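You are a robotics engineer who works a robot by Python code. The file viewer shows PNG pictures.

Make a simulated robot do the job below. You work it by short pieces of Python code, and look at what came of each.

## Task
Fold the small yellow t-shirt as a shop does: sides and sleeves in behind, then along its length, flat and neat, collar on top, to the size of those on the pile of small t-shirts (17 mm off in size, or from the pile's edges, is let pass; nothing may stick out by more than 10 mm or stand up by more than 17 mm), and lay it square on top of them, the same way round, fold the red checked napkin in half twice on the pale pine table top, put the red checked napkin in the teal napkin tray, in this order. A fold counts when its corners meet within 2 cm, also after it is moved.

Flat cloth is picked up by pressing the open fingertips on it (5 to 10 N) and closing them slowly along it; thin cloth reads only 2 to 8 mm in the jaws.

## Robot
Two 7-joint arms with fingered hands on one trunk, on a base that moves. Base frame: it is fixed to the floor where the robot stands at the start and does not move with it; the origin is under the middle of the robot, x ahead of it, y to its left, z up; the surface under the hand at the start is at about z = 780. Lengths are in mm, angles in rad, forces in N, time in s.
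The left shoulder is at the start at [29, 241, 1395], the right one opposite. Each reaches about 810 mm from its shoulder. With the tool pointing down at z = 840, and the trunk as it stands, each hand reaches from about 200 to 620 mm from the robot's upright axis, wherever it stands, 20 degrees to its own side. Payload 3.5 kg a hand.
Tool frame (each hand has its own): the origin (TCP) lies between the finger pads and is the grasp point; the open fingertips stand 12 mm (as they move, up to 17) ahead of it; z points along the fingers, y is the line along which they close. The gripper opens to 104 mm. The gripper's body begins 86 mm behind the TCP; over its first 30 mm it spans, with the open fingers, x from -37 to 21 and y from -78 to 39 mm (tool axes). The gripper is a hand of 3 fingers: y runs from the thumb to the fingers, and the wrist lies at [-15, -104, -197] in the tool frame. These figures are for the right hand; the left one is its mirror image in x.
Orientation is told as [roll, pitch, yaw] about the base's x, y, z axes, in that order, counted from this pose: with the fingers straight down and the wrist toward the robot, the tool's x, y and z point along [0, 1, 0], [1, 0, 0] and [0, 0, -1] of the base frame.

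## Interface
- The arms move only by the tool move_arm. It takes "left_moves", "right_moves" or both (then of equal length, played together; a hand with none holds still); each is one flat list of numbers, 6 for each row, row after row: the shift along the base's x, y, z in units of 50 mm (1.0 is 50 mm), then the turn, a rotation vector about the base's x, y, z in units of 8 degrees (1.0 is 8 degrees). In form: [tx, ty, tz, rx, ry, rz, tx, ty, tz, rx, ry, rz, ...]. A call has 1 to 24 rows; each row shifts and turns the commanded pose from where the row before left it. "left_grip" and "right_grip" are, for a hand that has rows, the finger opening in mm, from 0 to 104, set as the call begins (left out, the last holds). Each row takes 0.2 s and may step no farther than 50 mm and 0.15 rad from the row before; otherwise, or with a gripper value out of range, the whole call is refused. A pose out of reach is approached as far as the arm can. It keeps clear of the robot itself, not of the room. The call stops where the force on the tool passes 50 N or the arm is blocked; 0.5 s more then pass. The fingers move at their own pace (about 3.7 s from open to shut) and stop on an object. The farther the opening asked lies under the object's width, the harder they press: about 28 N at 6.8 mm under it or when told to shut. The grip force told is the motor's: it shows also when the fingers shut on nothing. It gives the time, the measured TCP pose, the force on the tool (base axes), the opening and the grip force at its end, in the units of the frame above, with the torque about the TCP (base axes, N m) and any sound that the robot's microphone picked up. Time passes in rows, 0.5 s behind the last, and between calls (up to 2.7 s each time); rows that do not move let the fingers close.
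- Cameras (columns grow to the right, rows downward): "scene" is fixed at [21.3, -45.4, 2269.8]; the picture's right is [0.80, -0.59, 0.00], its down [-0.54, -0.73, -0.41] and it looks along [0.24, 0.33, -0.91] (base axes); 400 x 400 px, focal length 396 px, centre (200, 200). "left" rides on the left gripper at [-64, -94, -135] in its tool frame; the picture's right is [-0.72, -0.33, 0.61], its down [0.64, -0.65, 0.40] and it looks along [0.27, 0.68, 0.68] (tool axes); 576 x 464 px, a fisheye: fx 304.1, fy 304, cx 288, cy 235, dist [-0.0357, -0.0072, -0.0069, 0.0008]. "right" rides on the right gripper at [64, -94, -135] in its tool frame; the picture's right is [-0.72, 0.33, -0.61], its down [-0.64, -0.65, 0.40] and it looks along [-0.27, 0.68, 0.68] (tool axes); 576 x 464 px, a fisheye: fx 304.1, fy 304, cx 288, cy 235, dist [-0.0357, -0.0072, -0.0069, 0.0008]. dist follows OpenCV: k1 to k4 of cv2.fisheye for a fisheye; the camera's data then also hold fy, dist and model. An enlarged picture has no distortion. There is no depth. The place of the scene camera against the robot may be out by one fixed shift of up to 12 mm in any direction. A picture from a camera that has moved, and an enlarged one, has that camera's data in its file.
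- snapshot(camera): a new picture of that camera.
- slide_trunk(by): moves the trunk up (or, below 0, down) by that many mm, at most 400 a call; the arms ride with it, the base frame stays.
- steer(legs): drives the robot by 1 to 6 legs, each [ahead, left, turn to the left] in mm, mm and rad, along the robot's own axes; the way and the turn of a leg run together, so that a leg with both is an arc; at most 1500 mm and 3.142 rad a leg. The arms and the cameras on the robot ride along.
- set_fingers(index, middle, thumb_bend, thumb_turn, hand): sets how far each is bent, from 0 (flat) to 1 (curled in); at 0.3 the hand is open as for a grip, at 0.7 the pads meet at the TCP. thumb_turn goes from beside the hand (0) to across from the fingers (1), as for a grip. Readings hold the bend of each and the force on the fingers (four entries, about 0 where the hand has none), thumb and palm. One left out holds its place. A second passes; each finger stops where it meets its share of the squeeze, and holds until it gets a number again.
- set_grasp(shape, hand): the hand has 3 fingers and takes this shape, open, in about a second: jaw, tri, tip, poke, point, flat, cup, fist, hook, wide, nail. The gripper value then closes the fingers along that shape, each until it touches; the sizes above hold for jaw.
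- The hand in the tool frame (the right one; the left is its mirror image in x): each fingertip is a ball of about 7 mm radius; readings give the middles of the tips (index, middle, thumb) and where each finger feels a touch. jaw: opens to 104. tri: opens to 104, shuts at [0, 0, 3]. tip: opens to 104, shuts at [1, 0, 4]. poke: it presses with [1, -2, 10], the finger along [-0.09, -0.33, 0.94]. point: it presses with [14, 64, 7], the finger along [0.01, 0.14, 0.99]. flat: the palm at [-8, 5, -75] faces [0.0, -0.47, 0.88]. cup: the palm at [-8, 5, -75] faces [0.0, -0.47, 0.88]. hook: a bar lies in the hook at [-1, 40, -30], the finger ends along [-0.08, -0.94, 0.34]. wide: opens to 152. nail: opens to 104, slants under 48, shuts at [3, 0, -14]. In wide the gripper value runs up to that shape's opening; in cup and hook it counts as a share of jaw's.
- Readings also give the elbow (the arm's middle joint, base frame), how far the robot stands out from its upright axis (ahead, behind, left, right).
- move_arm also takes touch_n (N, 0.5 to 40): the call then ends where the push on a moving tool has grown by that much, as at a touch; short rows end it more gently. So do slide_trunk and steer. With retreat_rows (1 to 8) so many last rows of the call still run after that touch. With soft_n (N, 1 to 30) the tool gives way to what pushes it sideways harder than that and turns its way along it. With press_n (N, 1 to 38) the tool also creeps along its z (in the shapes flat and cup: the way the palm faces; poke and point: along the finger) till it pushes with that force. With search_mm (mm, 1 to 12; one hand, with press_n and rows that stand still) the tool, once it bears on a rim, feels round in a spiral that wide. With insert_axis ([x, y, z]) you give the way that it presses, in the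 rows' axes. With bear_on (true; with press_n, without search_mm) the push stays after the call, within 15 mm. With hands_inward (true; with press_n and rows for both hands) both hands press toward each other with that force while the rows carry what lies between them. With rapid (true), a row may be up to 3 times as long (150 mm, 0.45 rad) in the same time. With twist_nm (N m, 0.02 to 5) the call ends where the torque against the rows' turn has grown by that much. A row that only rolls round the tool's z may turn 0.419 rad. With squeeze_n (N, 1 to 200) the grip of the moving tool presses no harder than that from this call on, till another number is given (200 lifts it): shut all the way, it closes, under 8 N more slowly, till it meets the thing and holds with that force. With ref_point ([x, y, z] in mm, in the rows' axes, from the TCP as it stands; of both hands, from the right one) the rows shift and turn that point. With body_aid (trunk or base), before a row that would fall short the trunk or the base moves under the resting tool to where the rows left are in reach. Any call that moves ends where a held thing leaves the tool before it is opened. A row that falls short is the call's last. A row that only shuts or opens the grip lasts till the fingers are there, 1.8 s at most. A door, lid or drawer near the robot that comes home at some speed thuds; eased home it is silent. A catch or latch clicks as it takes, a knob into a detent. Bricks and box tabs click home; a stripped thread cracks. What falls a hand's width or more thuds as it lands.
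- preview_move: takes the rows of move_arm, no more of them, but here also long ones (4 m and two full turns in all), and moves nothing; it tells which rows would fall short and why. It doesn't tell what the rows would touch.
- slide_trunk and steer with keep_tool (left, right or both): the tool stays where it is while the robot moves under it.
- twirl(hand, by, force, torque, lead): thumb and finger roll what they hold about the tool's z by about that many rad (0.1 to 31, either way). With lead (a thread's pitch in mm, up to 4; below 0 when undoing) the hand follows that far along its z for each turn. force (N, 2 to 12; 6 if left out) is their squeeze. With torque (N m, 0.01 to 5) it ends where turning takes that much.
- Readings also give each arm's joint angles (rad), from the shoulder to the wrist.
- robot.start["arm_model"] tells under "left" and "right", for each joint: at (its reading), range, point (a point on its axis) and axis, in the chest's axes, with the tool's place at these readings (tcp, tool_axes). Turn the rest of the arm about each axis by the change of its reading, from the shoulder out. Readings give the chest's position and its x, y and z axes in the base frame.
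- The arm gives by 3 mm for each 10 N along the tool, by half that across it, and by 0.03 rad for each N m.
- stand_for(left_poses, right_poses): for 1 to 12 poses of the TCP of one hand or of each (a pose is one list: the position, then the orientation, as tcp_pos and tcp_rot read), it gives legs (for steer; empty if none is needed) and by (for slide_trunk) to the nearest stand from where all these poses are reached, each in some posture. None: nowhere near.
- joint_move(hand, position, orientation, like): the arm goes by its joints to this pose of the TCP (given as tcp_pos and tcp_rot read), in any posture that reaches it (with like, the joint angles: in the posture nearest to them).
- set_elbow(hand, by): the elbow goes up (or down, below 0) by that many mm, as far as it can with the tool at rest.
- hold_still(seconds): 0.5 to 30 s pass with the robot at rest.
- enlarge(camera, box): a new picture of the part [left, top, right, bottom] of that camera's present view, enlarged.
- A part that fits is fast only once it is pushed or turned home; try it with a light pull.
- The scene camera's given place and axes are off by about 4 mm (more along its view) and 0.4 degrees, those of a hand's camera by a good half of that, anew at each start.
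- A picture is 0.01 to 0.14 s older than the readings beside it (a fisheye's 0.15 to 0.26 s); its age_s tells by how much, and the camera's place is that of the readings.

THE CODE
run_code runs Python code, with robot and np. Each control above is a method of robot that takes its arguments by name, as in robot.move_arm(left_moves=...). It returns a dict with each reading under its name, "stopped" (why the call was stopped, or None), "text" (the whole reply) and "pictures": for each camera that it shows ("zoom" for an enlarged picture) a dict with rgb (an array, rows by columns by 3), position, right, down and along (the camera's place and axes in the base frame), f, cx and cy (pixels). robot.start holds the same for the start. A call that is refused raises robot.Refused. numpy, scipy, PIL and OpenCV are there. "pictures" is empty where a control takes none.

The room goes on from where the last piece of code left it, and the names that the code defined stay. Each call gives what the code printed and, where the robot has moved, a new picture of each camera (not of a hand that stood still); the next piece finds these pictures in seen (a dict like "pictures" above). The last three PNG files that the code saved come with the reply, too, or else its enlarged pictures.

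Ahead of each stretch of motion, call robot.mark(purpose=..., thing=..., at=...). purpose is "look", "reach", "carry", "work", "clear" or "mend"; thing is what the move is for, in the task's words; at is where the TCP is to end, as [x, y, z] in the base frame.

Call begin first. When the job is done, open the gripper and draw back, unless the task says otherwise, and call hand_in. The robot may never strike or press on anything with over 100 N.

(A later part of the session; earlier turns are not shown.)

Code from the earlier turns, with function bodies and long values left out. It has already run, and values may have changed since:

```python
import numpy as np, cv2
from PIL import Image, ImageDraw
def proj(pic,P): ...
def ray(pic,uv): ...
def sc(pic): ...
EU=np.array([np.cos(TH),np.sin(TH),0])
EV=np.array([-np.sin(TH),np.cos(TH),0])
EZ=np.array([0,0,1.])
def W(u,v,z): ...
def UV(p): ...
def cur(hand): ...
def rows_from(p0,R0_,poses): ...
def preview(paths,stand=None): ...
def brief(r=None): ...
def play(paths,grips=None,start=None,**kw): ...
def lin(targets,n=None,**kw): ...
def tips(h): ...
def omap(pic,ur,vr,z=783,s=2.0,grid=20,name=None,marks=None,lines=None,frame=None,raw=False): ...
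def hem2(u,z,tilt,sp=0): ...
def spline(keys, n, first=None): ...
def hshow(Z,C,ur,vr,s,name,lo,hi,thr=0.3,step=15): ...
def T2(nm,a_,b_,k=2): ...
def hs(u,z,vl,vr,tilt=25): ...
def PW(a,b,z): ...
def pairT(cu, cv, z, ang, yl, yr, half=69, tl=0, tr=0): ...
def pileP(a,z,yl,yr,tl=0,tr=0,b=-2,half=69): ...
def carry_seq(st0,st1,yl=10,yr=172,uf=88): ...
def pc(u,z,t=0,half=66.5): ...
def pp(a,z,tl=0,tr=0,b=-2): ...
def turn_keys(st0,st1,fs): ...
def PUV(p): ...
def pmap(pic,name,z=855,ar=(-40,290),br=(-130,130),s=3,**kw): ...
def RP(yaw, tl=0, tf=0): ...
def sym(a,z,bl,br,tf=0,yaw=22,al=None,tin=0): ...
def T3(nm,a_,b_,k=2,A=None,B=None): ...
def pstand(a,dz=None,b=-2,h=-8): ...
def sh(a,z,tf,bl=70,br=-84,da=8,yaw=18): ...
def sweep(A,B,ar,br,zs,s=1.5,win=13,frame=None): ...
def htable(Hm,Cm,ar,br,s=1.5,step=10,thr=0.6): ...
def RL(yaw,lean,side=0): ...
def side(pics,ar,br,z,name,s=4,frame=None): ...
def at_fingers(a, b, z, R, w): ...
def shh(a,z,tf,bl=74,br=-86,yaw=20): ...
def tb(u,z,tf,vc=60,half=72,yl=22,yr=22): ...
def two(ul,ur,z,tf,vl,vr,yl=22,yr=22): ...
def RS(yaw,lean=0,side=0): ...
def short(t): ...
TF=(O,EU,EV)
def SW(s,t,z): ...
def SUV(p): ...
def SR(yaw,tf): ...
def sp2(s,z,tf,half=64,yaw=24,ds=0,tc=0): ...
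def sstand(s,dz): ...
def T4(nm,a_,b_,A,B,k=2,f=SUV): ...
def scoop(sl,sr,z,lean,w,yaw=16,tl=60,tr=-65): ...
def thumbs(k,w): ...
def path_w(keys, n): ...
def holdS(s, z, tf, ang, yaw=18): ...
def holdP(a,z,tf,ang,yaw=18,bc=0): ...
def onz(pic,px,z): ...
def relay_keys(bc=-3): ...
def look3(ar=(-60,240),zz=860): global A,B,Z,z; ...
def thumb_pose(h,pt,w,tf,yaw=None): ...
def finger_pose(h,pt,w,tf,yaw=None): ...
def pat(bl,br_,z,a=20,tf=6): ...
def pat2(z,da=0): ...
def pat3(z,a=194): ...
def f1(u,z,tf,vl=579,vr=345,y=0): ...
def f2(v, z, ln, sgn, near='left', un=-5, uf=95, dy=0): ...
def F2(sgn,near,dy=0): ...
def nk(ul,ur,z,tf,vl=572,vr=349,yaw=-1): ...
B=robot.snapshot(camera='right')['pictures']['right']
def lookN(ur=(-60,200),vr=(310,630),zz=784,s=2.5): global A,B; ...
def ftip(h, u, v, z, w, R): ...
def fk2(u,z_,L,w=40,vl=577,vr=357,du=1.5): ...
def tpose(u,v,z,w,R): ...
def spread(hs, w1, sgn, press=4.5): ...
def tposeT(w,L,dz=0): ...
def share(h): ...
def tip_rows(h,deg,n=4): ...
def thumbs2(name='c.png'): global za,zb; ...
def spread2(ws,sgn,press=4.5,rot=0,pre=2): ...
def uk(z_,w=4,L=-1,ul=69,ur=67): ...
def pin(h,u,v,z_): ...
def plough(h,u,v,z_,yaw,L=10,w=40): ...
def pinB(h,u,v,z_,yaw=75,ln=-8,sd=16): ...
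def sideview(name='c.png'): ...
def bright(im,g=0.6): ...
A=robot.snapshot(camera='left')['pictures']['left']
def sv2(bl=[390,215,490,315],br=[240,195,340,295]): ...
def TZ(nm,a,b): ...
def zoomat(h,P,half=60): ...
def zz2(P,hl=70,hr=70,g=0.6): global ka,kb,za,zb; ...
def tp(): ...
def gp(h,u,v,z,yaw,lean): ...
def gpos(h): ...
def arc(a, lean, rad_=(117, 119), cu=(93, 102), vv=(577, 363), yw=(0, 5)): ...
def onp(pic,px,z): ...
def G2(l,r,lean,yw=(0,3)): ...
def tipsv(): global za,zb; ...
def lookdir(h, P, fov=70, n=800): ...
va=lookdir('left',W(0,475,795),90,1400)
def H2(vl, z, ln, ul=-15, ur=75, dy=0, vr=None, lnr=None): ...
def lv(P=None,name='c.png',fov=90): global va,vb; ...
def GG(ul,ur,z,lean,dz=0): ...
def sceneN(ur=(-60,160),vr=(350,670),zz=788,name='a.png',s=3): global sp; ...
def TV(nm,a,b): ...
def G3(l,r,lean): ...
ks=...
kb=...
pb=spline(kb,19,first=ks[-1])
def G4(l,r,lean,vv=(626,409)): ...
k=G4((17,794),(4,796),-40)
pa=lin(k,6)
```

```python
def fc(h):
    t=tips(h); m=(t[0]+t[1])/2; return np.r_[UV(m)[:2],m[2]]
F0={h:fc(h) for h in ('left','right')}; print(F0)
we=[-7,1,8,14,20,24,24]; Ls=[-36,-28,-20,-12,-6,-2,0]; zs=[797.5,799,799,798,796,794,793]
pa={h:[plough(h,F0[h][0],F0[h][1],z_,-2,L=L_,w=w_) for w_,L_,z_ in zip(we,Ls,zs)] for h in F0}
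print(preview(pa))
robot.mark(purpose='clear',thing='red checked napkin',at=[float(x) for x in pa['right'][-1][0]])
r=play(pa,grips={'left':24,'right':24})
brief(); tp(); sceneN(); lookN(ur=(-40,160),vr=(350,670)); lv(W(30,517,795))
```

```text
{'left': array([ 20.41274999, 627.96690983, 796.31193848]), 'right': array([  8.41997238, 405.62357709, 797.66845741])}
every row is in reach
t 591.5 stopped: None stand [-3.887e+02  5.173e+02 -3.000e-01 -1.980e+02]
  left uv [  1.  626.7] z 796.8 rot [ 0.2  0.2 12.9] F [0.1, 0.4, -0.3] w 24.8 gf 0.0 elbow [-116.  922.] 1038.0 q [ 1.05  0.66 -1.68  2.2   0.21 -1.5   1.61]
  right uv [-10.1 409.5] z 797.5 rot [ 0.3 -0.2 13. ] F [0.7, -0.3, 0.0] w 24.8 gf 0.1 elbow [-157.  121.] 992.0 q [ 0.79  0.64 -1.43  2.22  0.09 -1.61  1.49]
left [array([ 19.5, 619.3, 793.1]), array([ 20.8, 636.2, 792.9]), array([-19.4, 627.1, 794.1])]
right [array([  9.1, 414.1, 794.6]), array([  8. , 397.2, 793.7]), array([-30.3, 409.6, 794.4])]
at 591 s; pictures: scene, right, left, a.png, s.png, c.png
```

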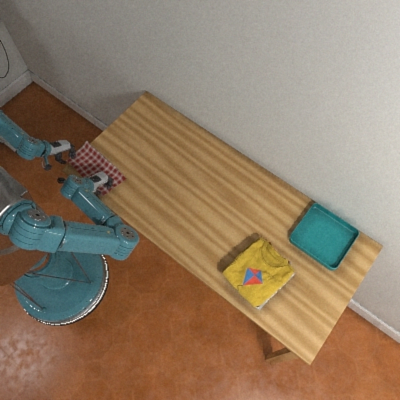

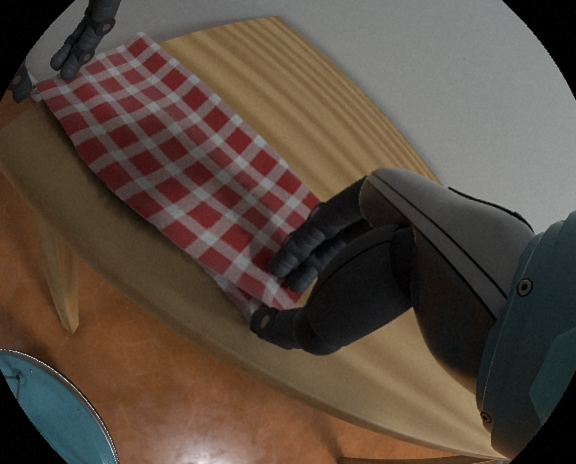

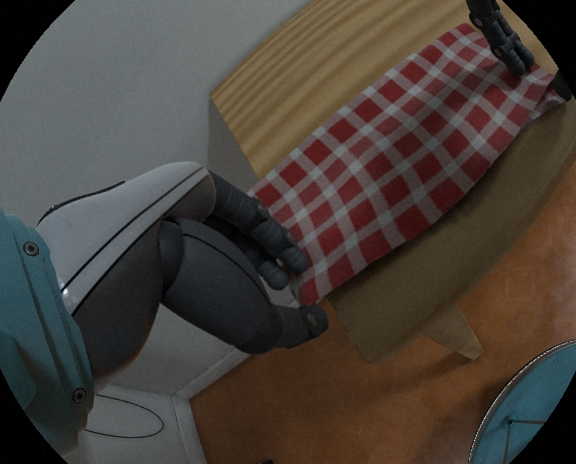

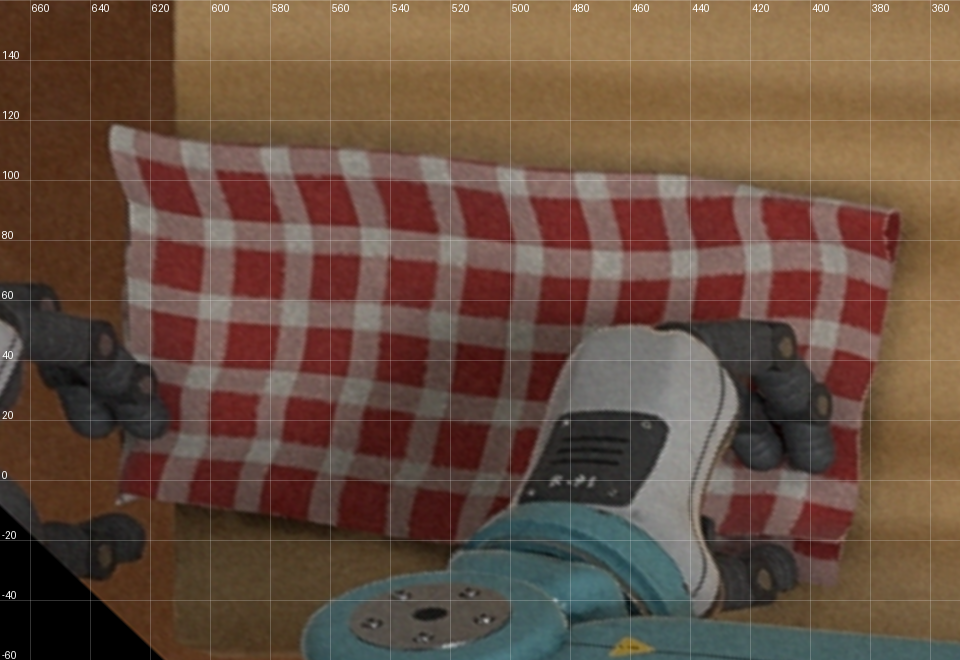

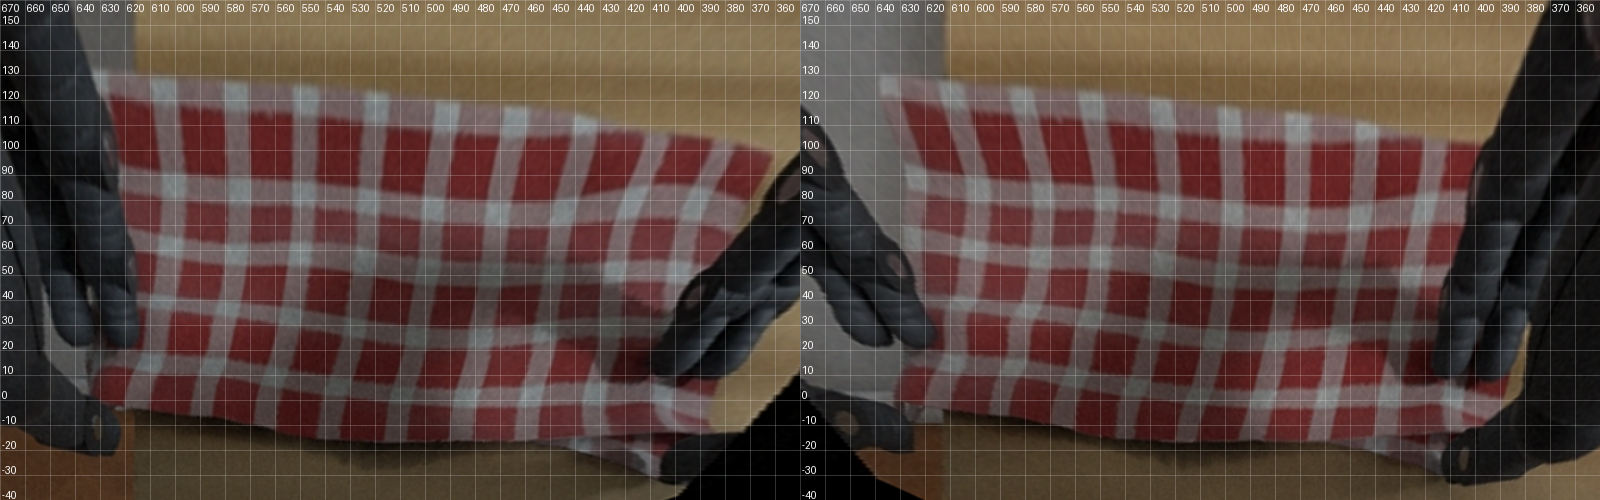

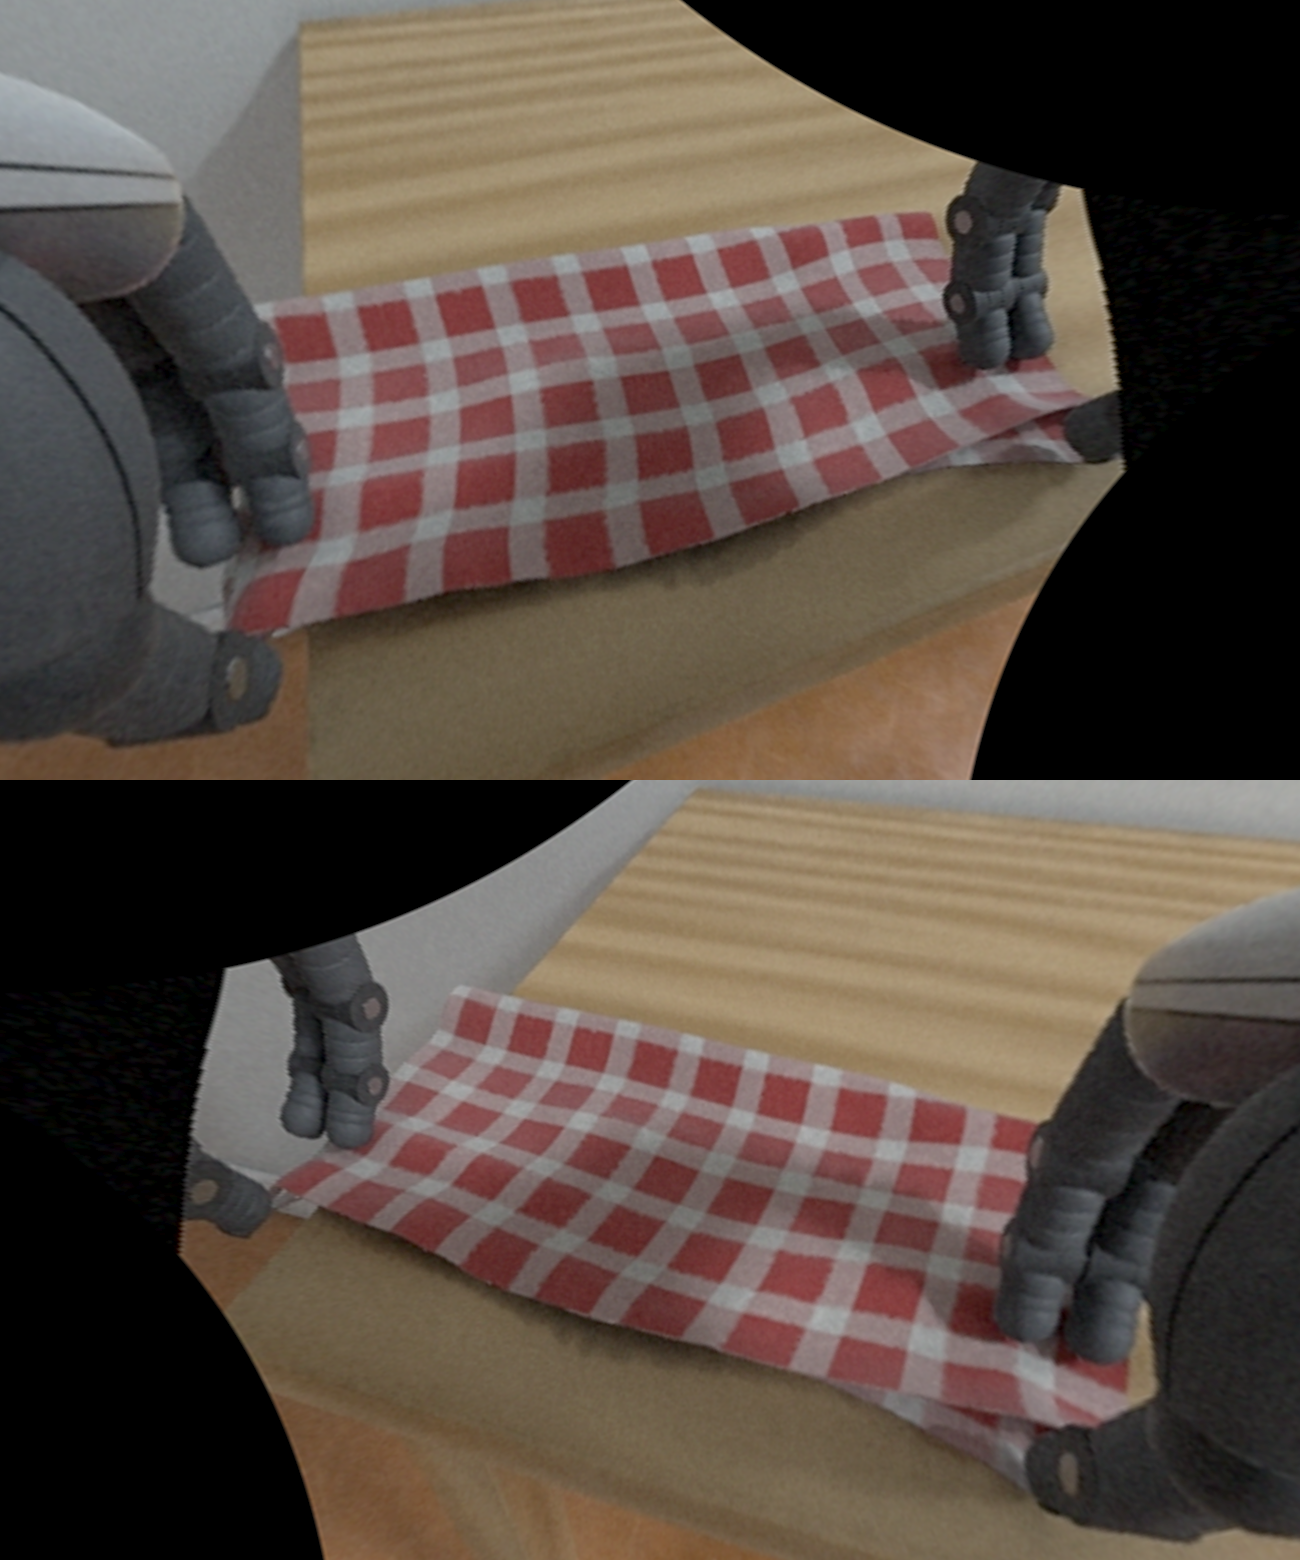

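```python
za=zoomat('left',W(-5,400,788),45); zb=zoomat('right',W(-15,400,788),60)
ka=800/za['rgb'].shape[1]; kb=800/zb['rgb'].shape[1]
Image.fromarray(bright(np.hstack([za['rgb'],zb['rgb']]),0.6)).resize((1600,800),Image.LANCZOS).save('c.png')
c=proj(seen['scene'],np.array([W(30,400,785)]))[0]; print(c)
sp=robot.enlarge(camera='scene',box=[int(c[0]-30),int(c[1]-30),int(c[0]+30),int(c[1]+30)])['pictures']['zoom']
omap(sc(sp),(-50,110),(360,480),z=786,s=6,grid=10,frame=TF,name='a.png')
```

```text
[116.50080429 183.57947523]
at 591 s; pictures: c.png, a.png
```

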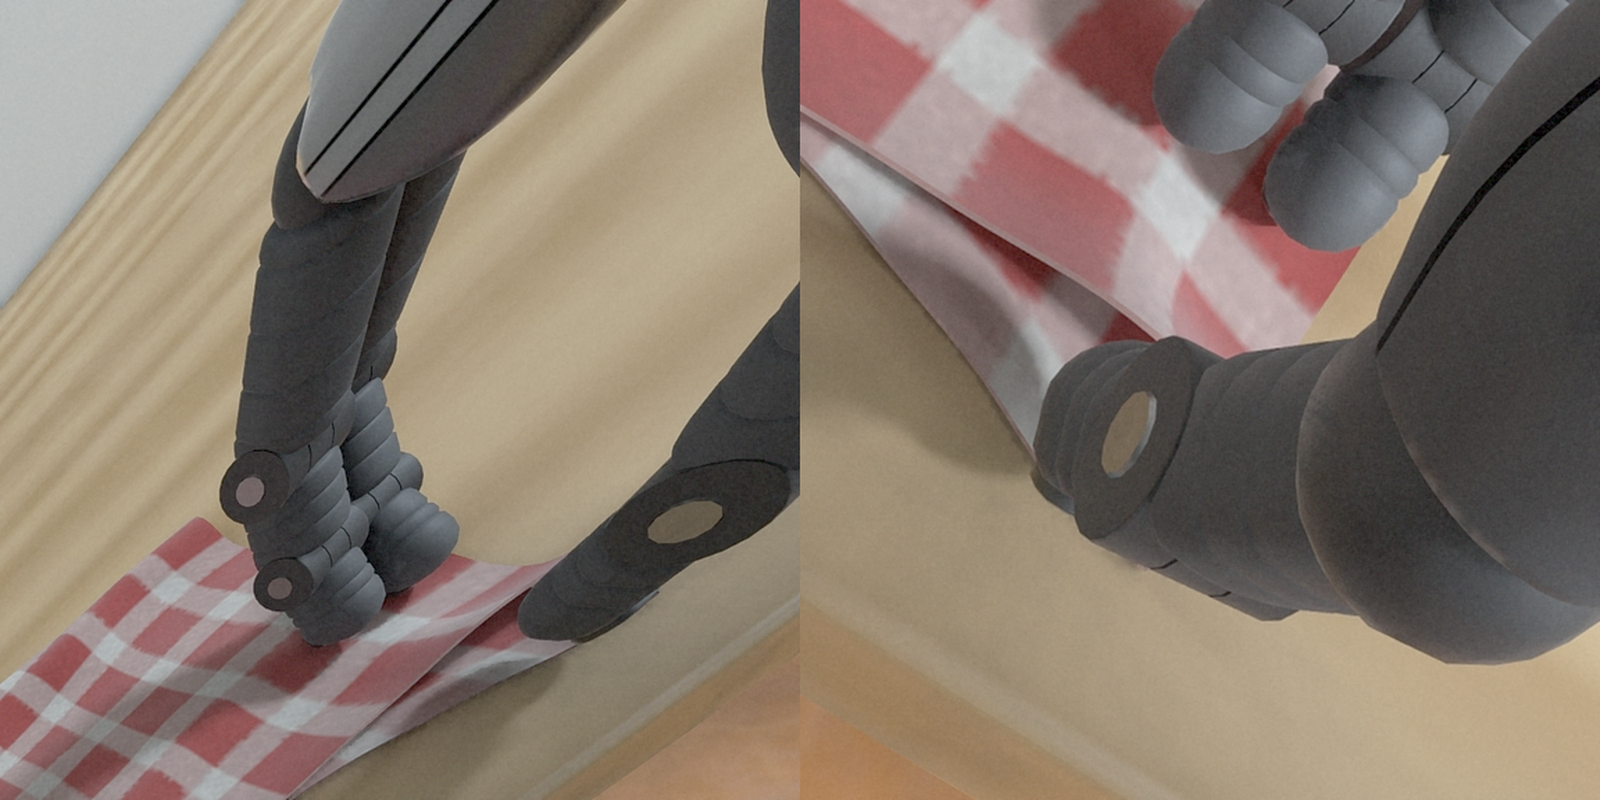

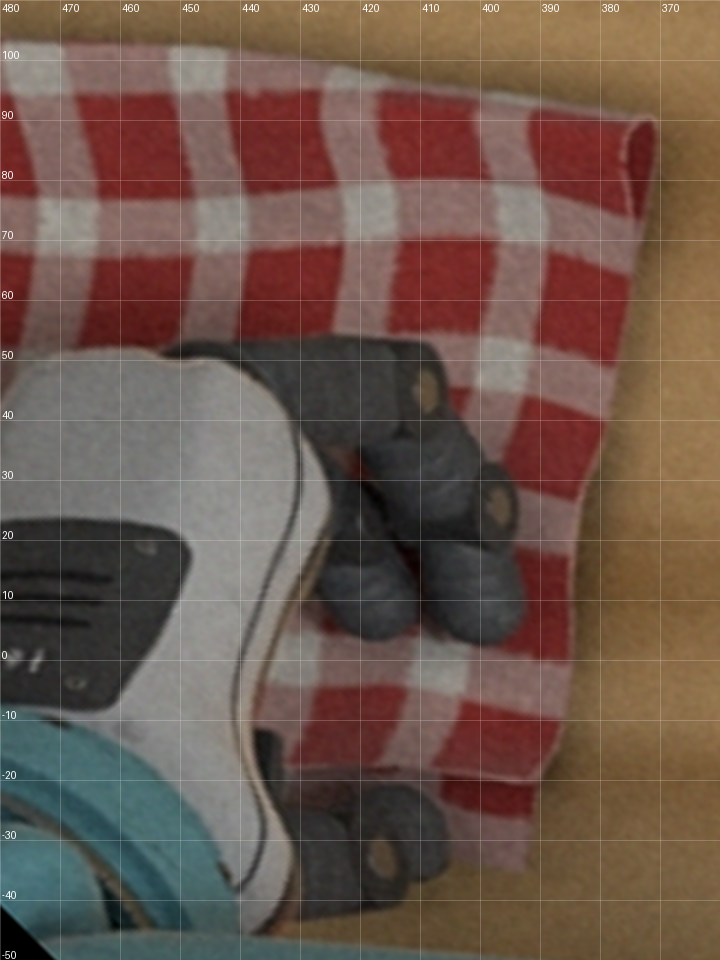

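```python
TZ('top edge s2 l',(305,786),(873,148)); TZ('top edge s2 r',(345,744),(952,200))
TZ('top edge s1 l',(432,662),(1097,293)); TZ('top edge s1 r',(470,632),(1160,335))
TZ('w1 s1',(398,628),(1182,207)); TZ('w1 s2',(305,715),(985,70))
for z_ in (783,787,791,795):
    print(z_,'top edge s1',onp(zb,((1130-800)/kb,315/kb),z_),'lower edge s1',onp(zb,((1025-800)/kb,450/kb),z_))
za=zoomat('left',W(-15,405,788),25); ka=800/za['rgb'].shape[1]
Image.fromarray(bright(za['rgb'],0.6)).resize((800,800),Image.LANCZOS).save('c.png')
```

```text
top edge s2 l [ -4.7 435.7] 764.8 [1.6 1.6]
top edge s2 r [ -7. 427.] 771.3 [0.6 0.6]
top edge s1 l [-11.9 412.3] 782.7 [0.2 0.2]
top edge s1 r [-12.5 404.7] 783.8 [0. 0.]
w1 s1 [ -2.  410.4] 789.3 [0.2 0.2]
w1 s2 [ -2.3 435.2] 787.6 [0.2 0.2]
783 top edge s1 [-12.1 408.2 783. ] lower edge s1 [-30.3 412.8 783. ]
787 top edge s1 [-14.6 410.1 787. ] lower edge s1 [-32.3 414.6 787. ]
791 top edge s1 [-17.  411.9 791. ] lower edge s1 [-34.2 416.3 791. ]
795 top edge s1 [-19.4 413.8 795. ] lower edge s1 [-36.2 418.  795. ]
at 591 s; pictures: c.png
```

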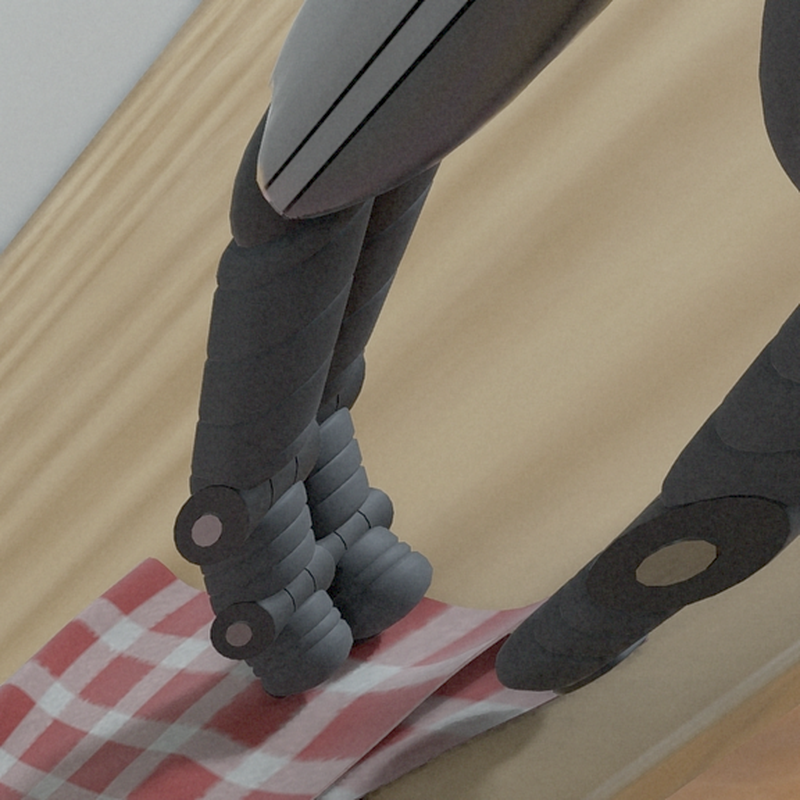

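```python
def LT(u,v,z,ln=35,w=60,yaw=-90): return tpose(u,v,z,w,RS(yaw,-ln))
def RF(u,v,z,ln=25,w=60,yaw=90): return plough('right',u,v,z,yaw,L=ln,w=w)
pl,Rl=cur('left'); pr,Rr=cur('right')
k1={'left':(pl+22*EZ+4*EV,Rl),'right':(pr+24*EZ,Rr)}
k2={'left':(W(0,650,845),RS(-45,-12)),'right':(W(50,500,868),RS(42,5))}
k3={'left':LT(10,665,800),'right':RF(101,655,815)}
pa=spline([k1,k2,k3],22)
rest=[{'left':LT(10,624,755),'right':RF(101,625,768)},{'left':LT(10,620,795,w=0),'right':RF(101,620,795,w=0)}]
print(preview({h:pa[h]+[k[h] for k in rest] for h in pa}))
for ln in (30,35):
    print(ln,preview({'left':pa['left']+[rest[0]['left']],'right':pa['right']+[RF(101,625,768,ln)]}))
for h in pa:
    rw=np.array(rows_from(*cur(h),pa[h])).reshape(-1,6); print(h,np.linalg.norm(rw[:,:3],axis=1).max(),np.linalg.norm(rw[:,3:],axis=1).max())
```

```text
every row is in reach
30 every row is in reach
35 right hand would fall short: row 23 (row 23: joint 2 at its end (1 is at the shoulder); short by 8.0 mm and 0.035 rad; the last pose is in reach with the trunk moved by -100.0 mm; with body_aid the robot looks for a place from which the rows are in reach)
left 0.43309229933425597 0.6711195780955419
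right 0.4614418426457428 0.6788879666609223
at 591 s; pictures: scene
```

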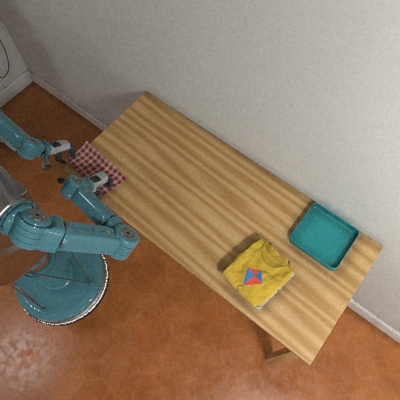

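```python
k1={'left':(pl+16*EZ,Rl),'right':(pr+16*EZ,Rr)}
k1b={'left':(pl+36*EZ+6*EV,RS(-10,-2)),'right':(pr+42*EZ+14*EV+6*EU,RS(6,0))}
pb=spline([k1b,k2,k3],18,first=k1)
pa={h:[k1[h]]+pb[h] for h in pb}
robot.mark(purpose='reach',thing='red checked napkin',at=[float(x) for x in k3['left'][0]])
r=play(pa,grips={'left':60,'right':60})
brief(); tp(); sceneN(); lookN(ur=(-60,160),vr=(350,670)); lv(W(50,620,785),fov=80)
```

```text
t 595.8 stopped: None stand [-3.886e+02  5.174e+02 -3.000e-01 -1.986e+02]
  left uv [ 10.4 636.4] z 823.6 rot [ -0.2 -35.1 -74.9] F [-2.0, -0.8, -2.3] w 59.2 gf 0.0 elbow [-117.  974.] 1120.0 q [ 1.42  0.88 -2.13  1.61  0.16  0.71  0.77]
  right uv [ 97.9 622.4] z 834.2 rot [  0.   25.1 105.2] F [1.3, 0.7, -0.7] w 58.2 gf 0.1 elbow [-54. 391.] 1099.0 q [ 1.34 -0.29 -1.45  0.73  1.28 -1.29 -0.58]
left [array([  4.5, 604.5, 840.7]), array([ 21.3, 603. , 842.1]), array([ 11.3, 665.7, 798.9])]
right [array([ 91.9, 654.6, 814.5]), array([109.6, 654.6, 816.1]), array([ 97.7, 586.5, 847.1])]
at 596 s; pictures: scene, right, left, a.png, s.png, c.png
```

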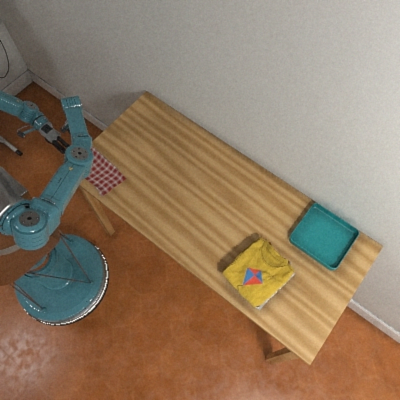

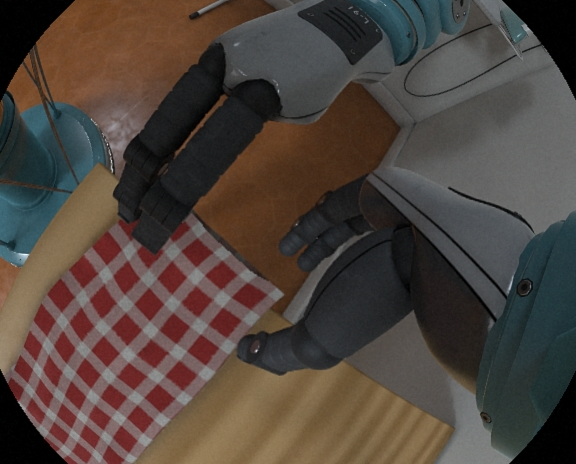

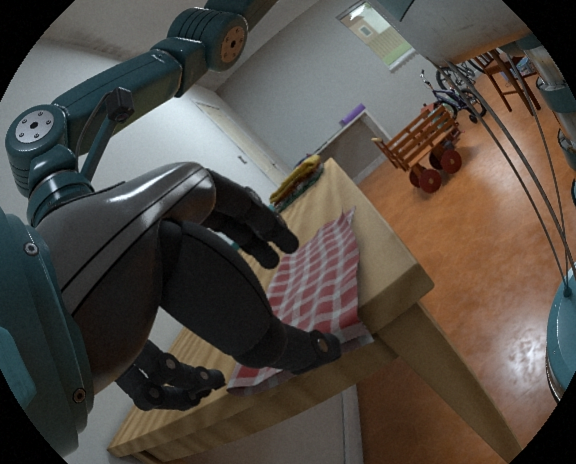

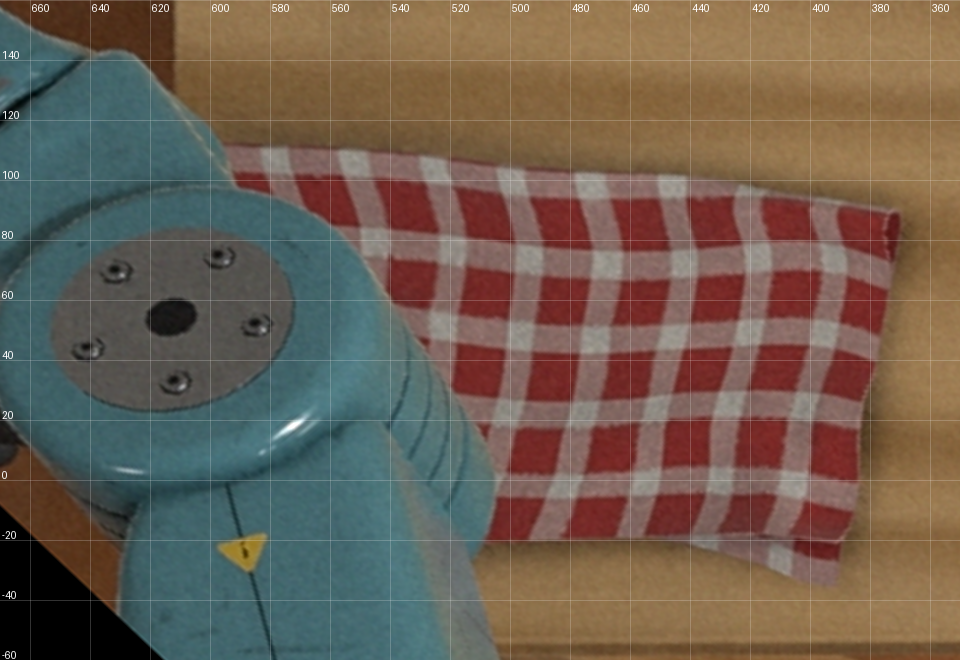

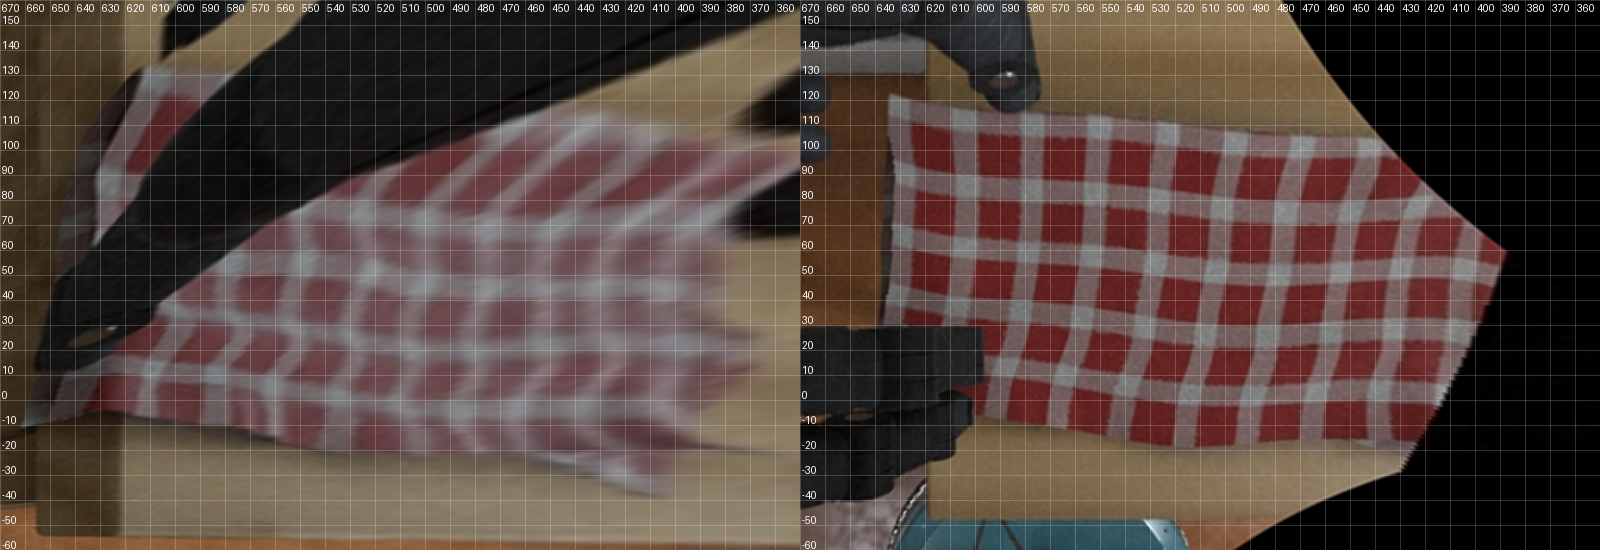

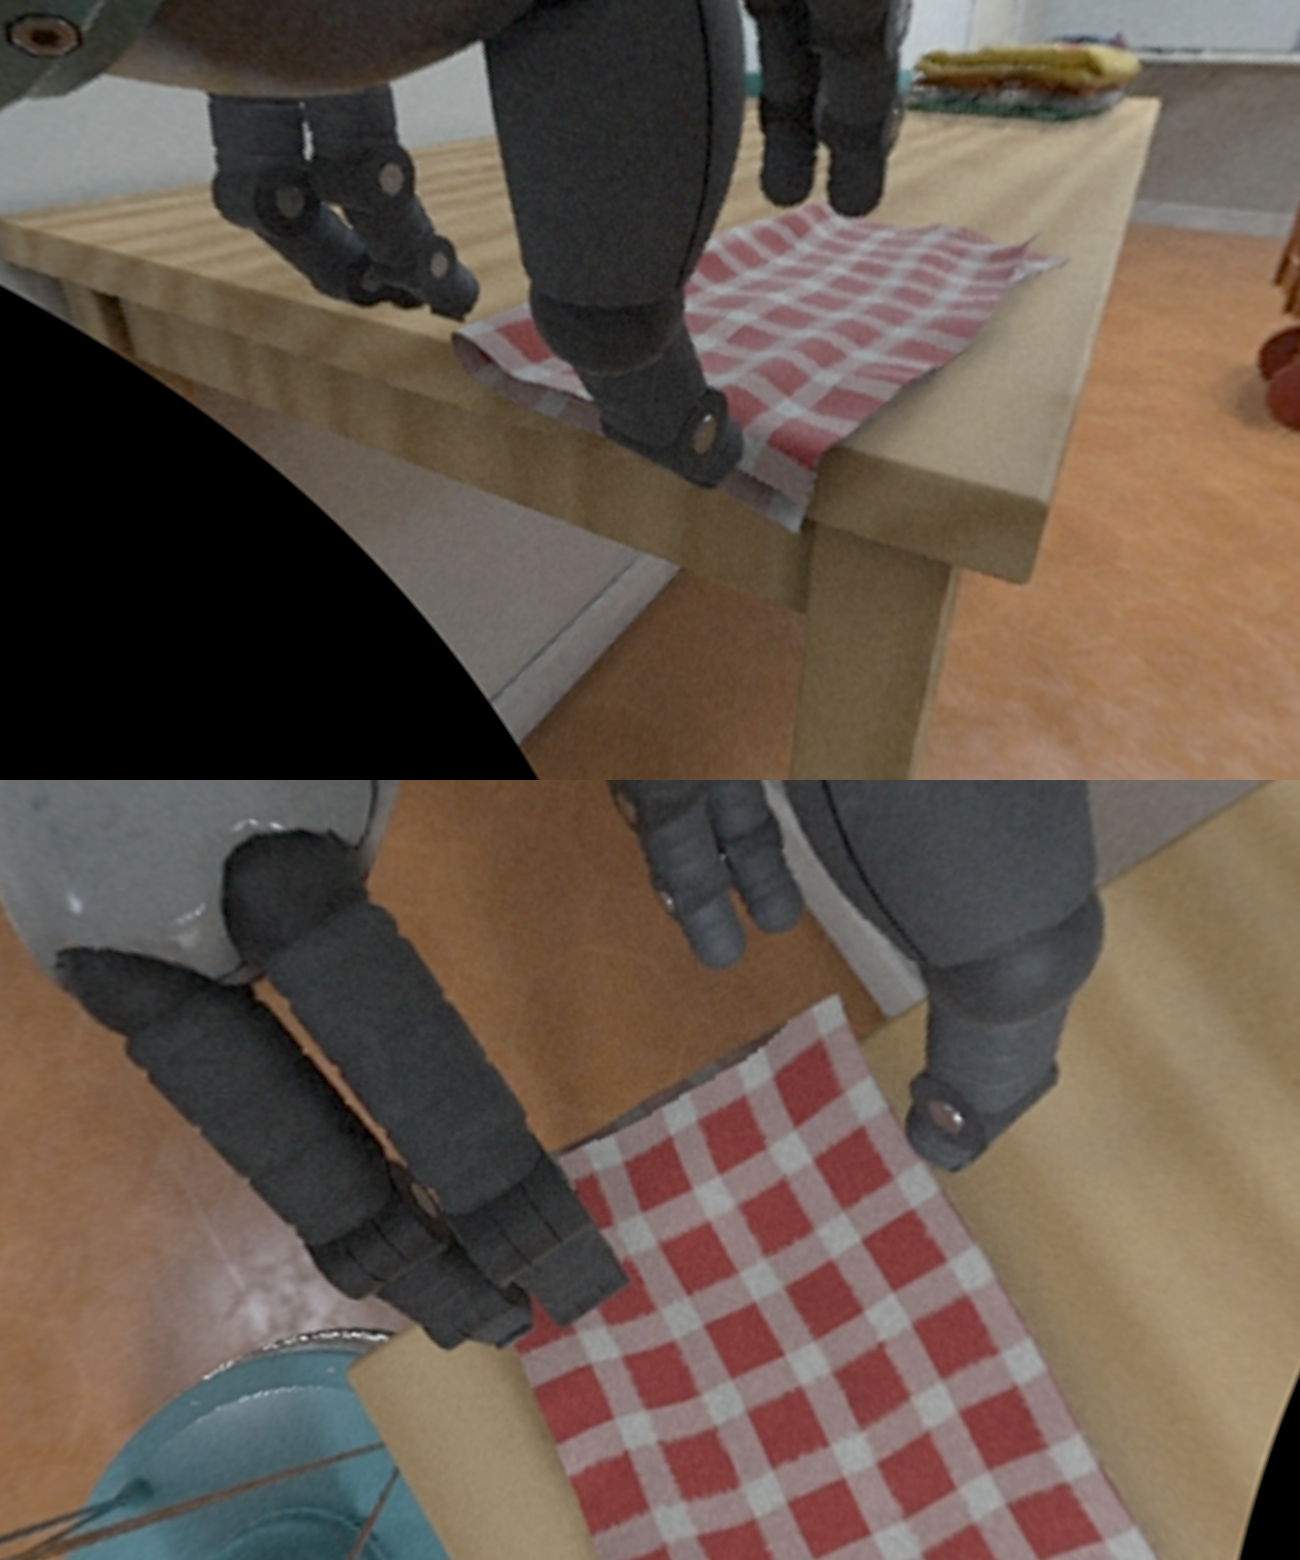

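```python
print('camL',UV(A['position']),A['position'][2],'camR',UV(B['position']),B['position'][2])
TV('fold corner',(455,340),(838,996))
TV('w4 edge',(530,377),(748,1058))
TV('table near corner top',(1047,500),(350,1370))
def onv(pic,px,v):
    d=ray(pic,np.array(px,float)); t=(v-UV(pic['position'])[1])/(d@EV); p=pic['position']+d*t; return np.r_[UV(p)[:2],p[2]].round(1)
for v_ in (628,632,636): print(v_,'lower corner',onv(va,(797,531),v_),'top corner',onv(va,(806,500),v_),'lower u10',onv(va,(735,498),v_),'lower far',onv(va,(480,382),v_))
print('table end', onp(va,(900,462),780.5), onp(va,(300,295),780.5), 'bottom', onv(va,(1028,581),617))
za=zoomat('left',W(45,630,778),95); zb=zoomat('right',W(70,625,782),90)
Image.fromarray(bright(np.hstack([za['rgb'],zb['rgb']]),0.6)).resize((1600,800),Image.LANCZOS).save('c.png')
```

```text
camL [-53.40551959 790.9207928 ] 880.4 camR [ 33.59607672 594.37010661] 996.0
fold corner [117.4 630.7] 791.0 [2.3 2.3]
w4 edge [ 88.2 630.6] 784.9 [2.4 2.4]
table near corner top [-51.  617.8] 780.7 [3.2 3.2]
628 lower corner [2.000e-01 6.280e+02 7.597e+02] top corner [ -1.4 628.  769.9] lower u10 [ 18.3 628.  763.7] lower far [108.3 628.  776.7]
632 lower corner [ -1.1 632.  762.6] top corner [ -2.7 632.  772.6] lower u10 [ 16.5 632.  766.6] lower far [104.3 632.  779.2]
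636 lower corner [ -2.5 636.  765.6] top corner [ -3.9 636.  775.3] lower u10 [ 14.8 636.  769.5] lower far [100.3 636.  781.8]
table end [-20.4 615.3 780.5] [221.4 608.9 780.5] bottom [-54.4 617.  758.7]
at 596 s; pictures: c.png
```

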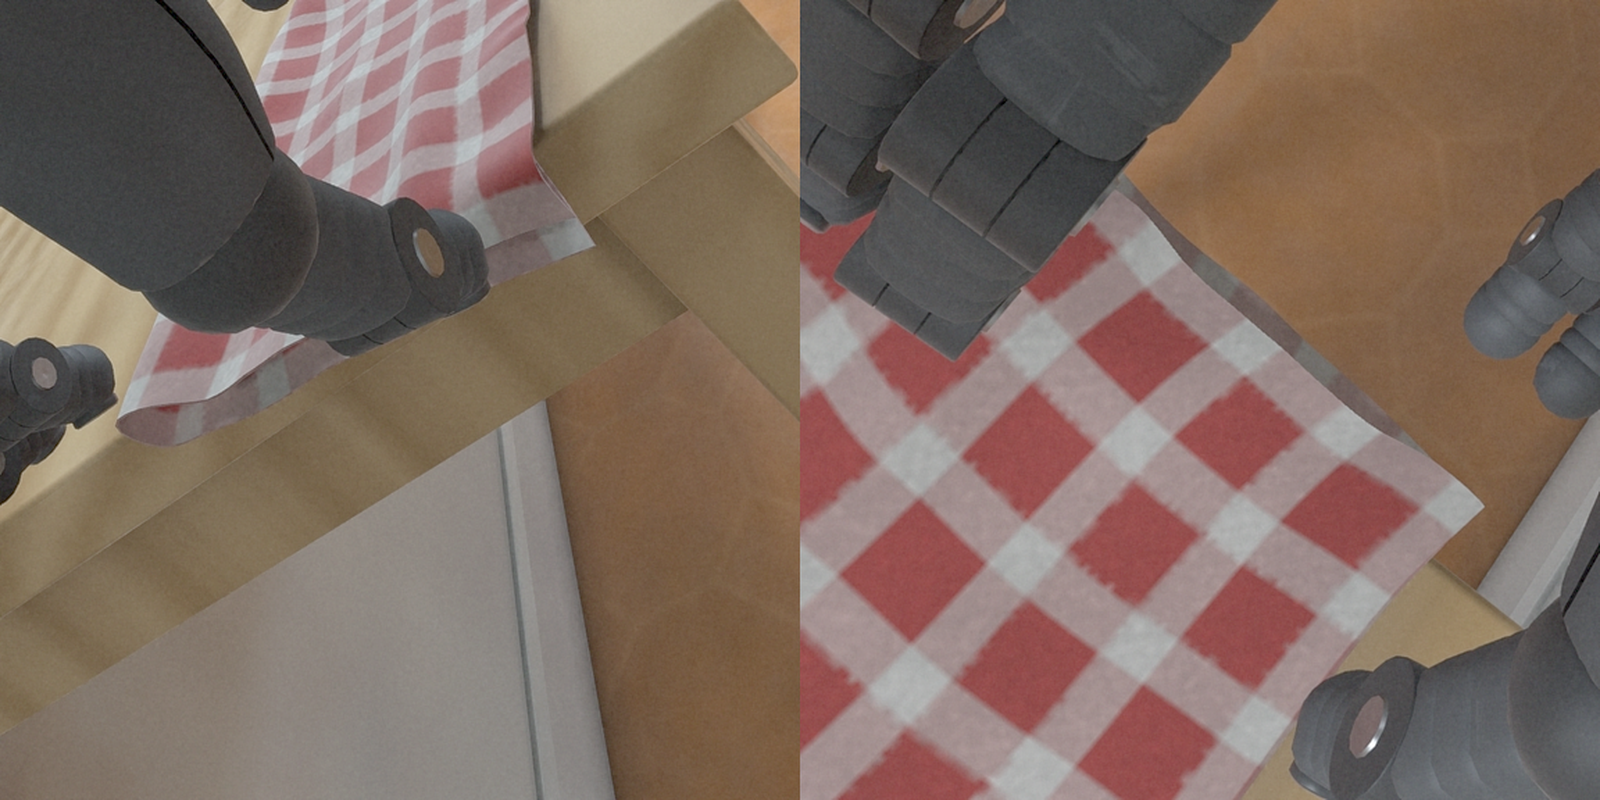

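```python
k1={'left':LT(14,655,765,w=70),'right':RF(101,650,782,28,72)}
k2={'left':LT(14,643,751,w=70),'right':RF(101,642,766,28,72)}
k3={'left':LT(14,625,751,w=70),'right':RF(101,625,765,28,72)}
pa=spline([k1,k2,k3],10); print(preview(pa))
robot.mark(purpose='reach',thing='red checked napkin',at=[float(x) for x in k3['left'][0]])
r=play(pa,grips={'left':70,'right':72})
brief(); tp(); lookN(ur=(-60,160),vr=(450,670),s=3.5); zz2(W(55,628,778),115,110)
```

```text
every row is in reach
t 598.3 stopped: None stand [-3.886e+02  5.174e+02 -3.000e-01 -1.986e+02]
  left uv [ 13.9 591.8] z 778.0 rot [  0.  -34.9 -74.9] F [-2.3, -0.5, -2.6] w 69.5 gf 0.0 elbow [-100.  937.] 1080.0 q [ 1.27  0.72 -2.05  1.48  0.2   0.66  0.7 ]
  right uv [ 98.6 588.9] z 788.6 rot [  0.   27.8 105.1] F [0.4, 1.4, -0.6] w 69.7 gf 0.0 elbow [-58. 377.] 1075.0 q [ 1.27 -0.24 -1.48  0.73  1.23 -1.25 -0.61]
left [array([  8.2, 555.5, 798.8]), array([ 24.5, 554.5, 798.6]), array([ 14. , 625.4, 750.9])]
right [array([ 92.1, 625.3, 766. ]), array([109.4, 626. , 765.4]), array([ 98.7, 549.2, 806.3])]
at 598 s; pictures: scene, right, left, s.png, c.png
```

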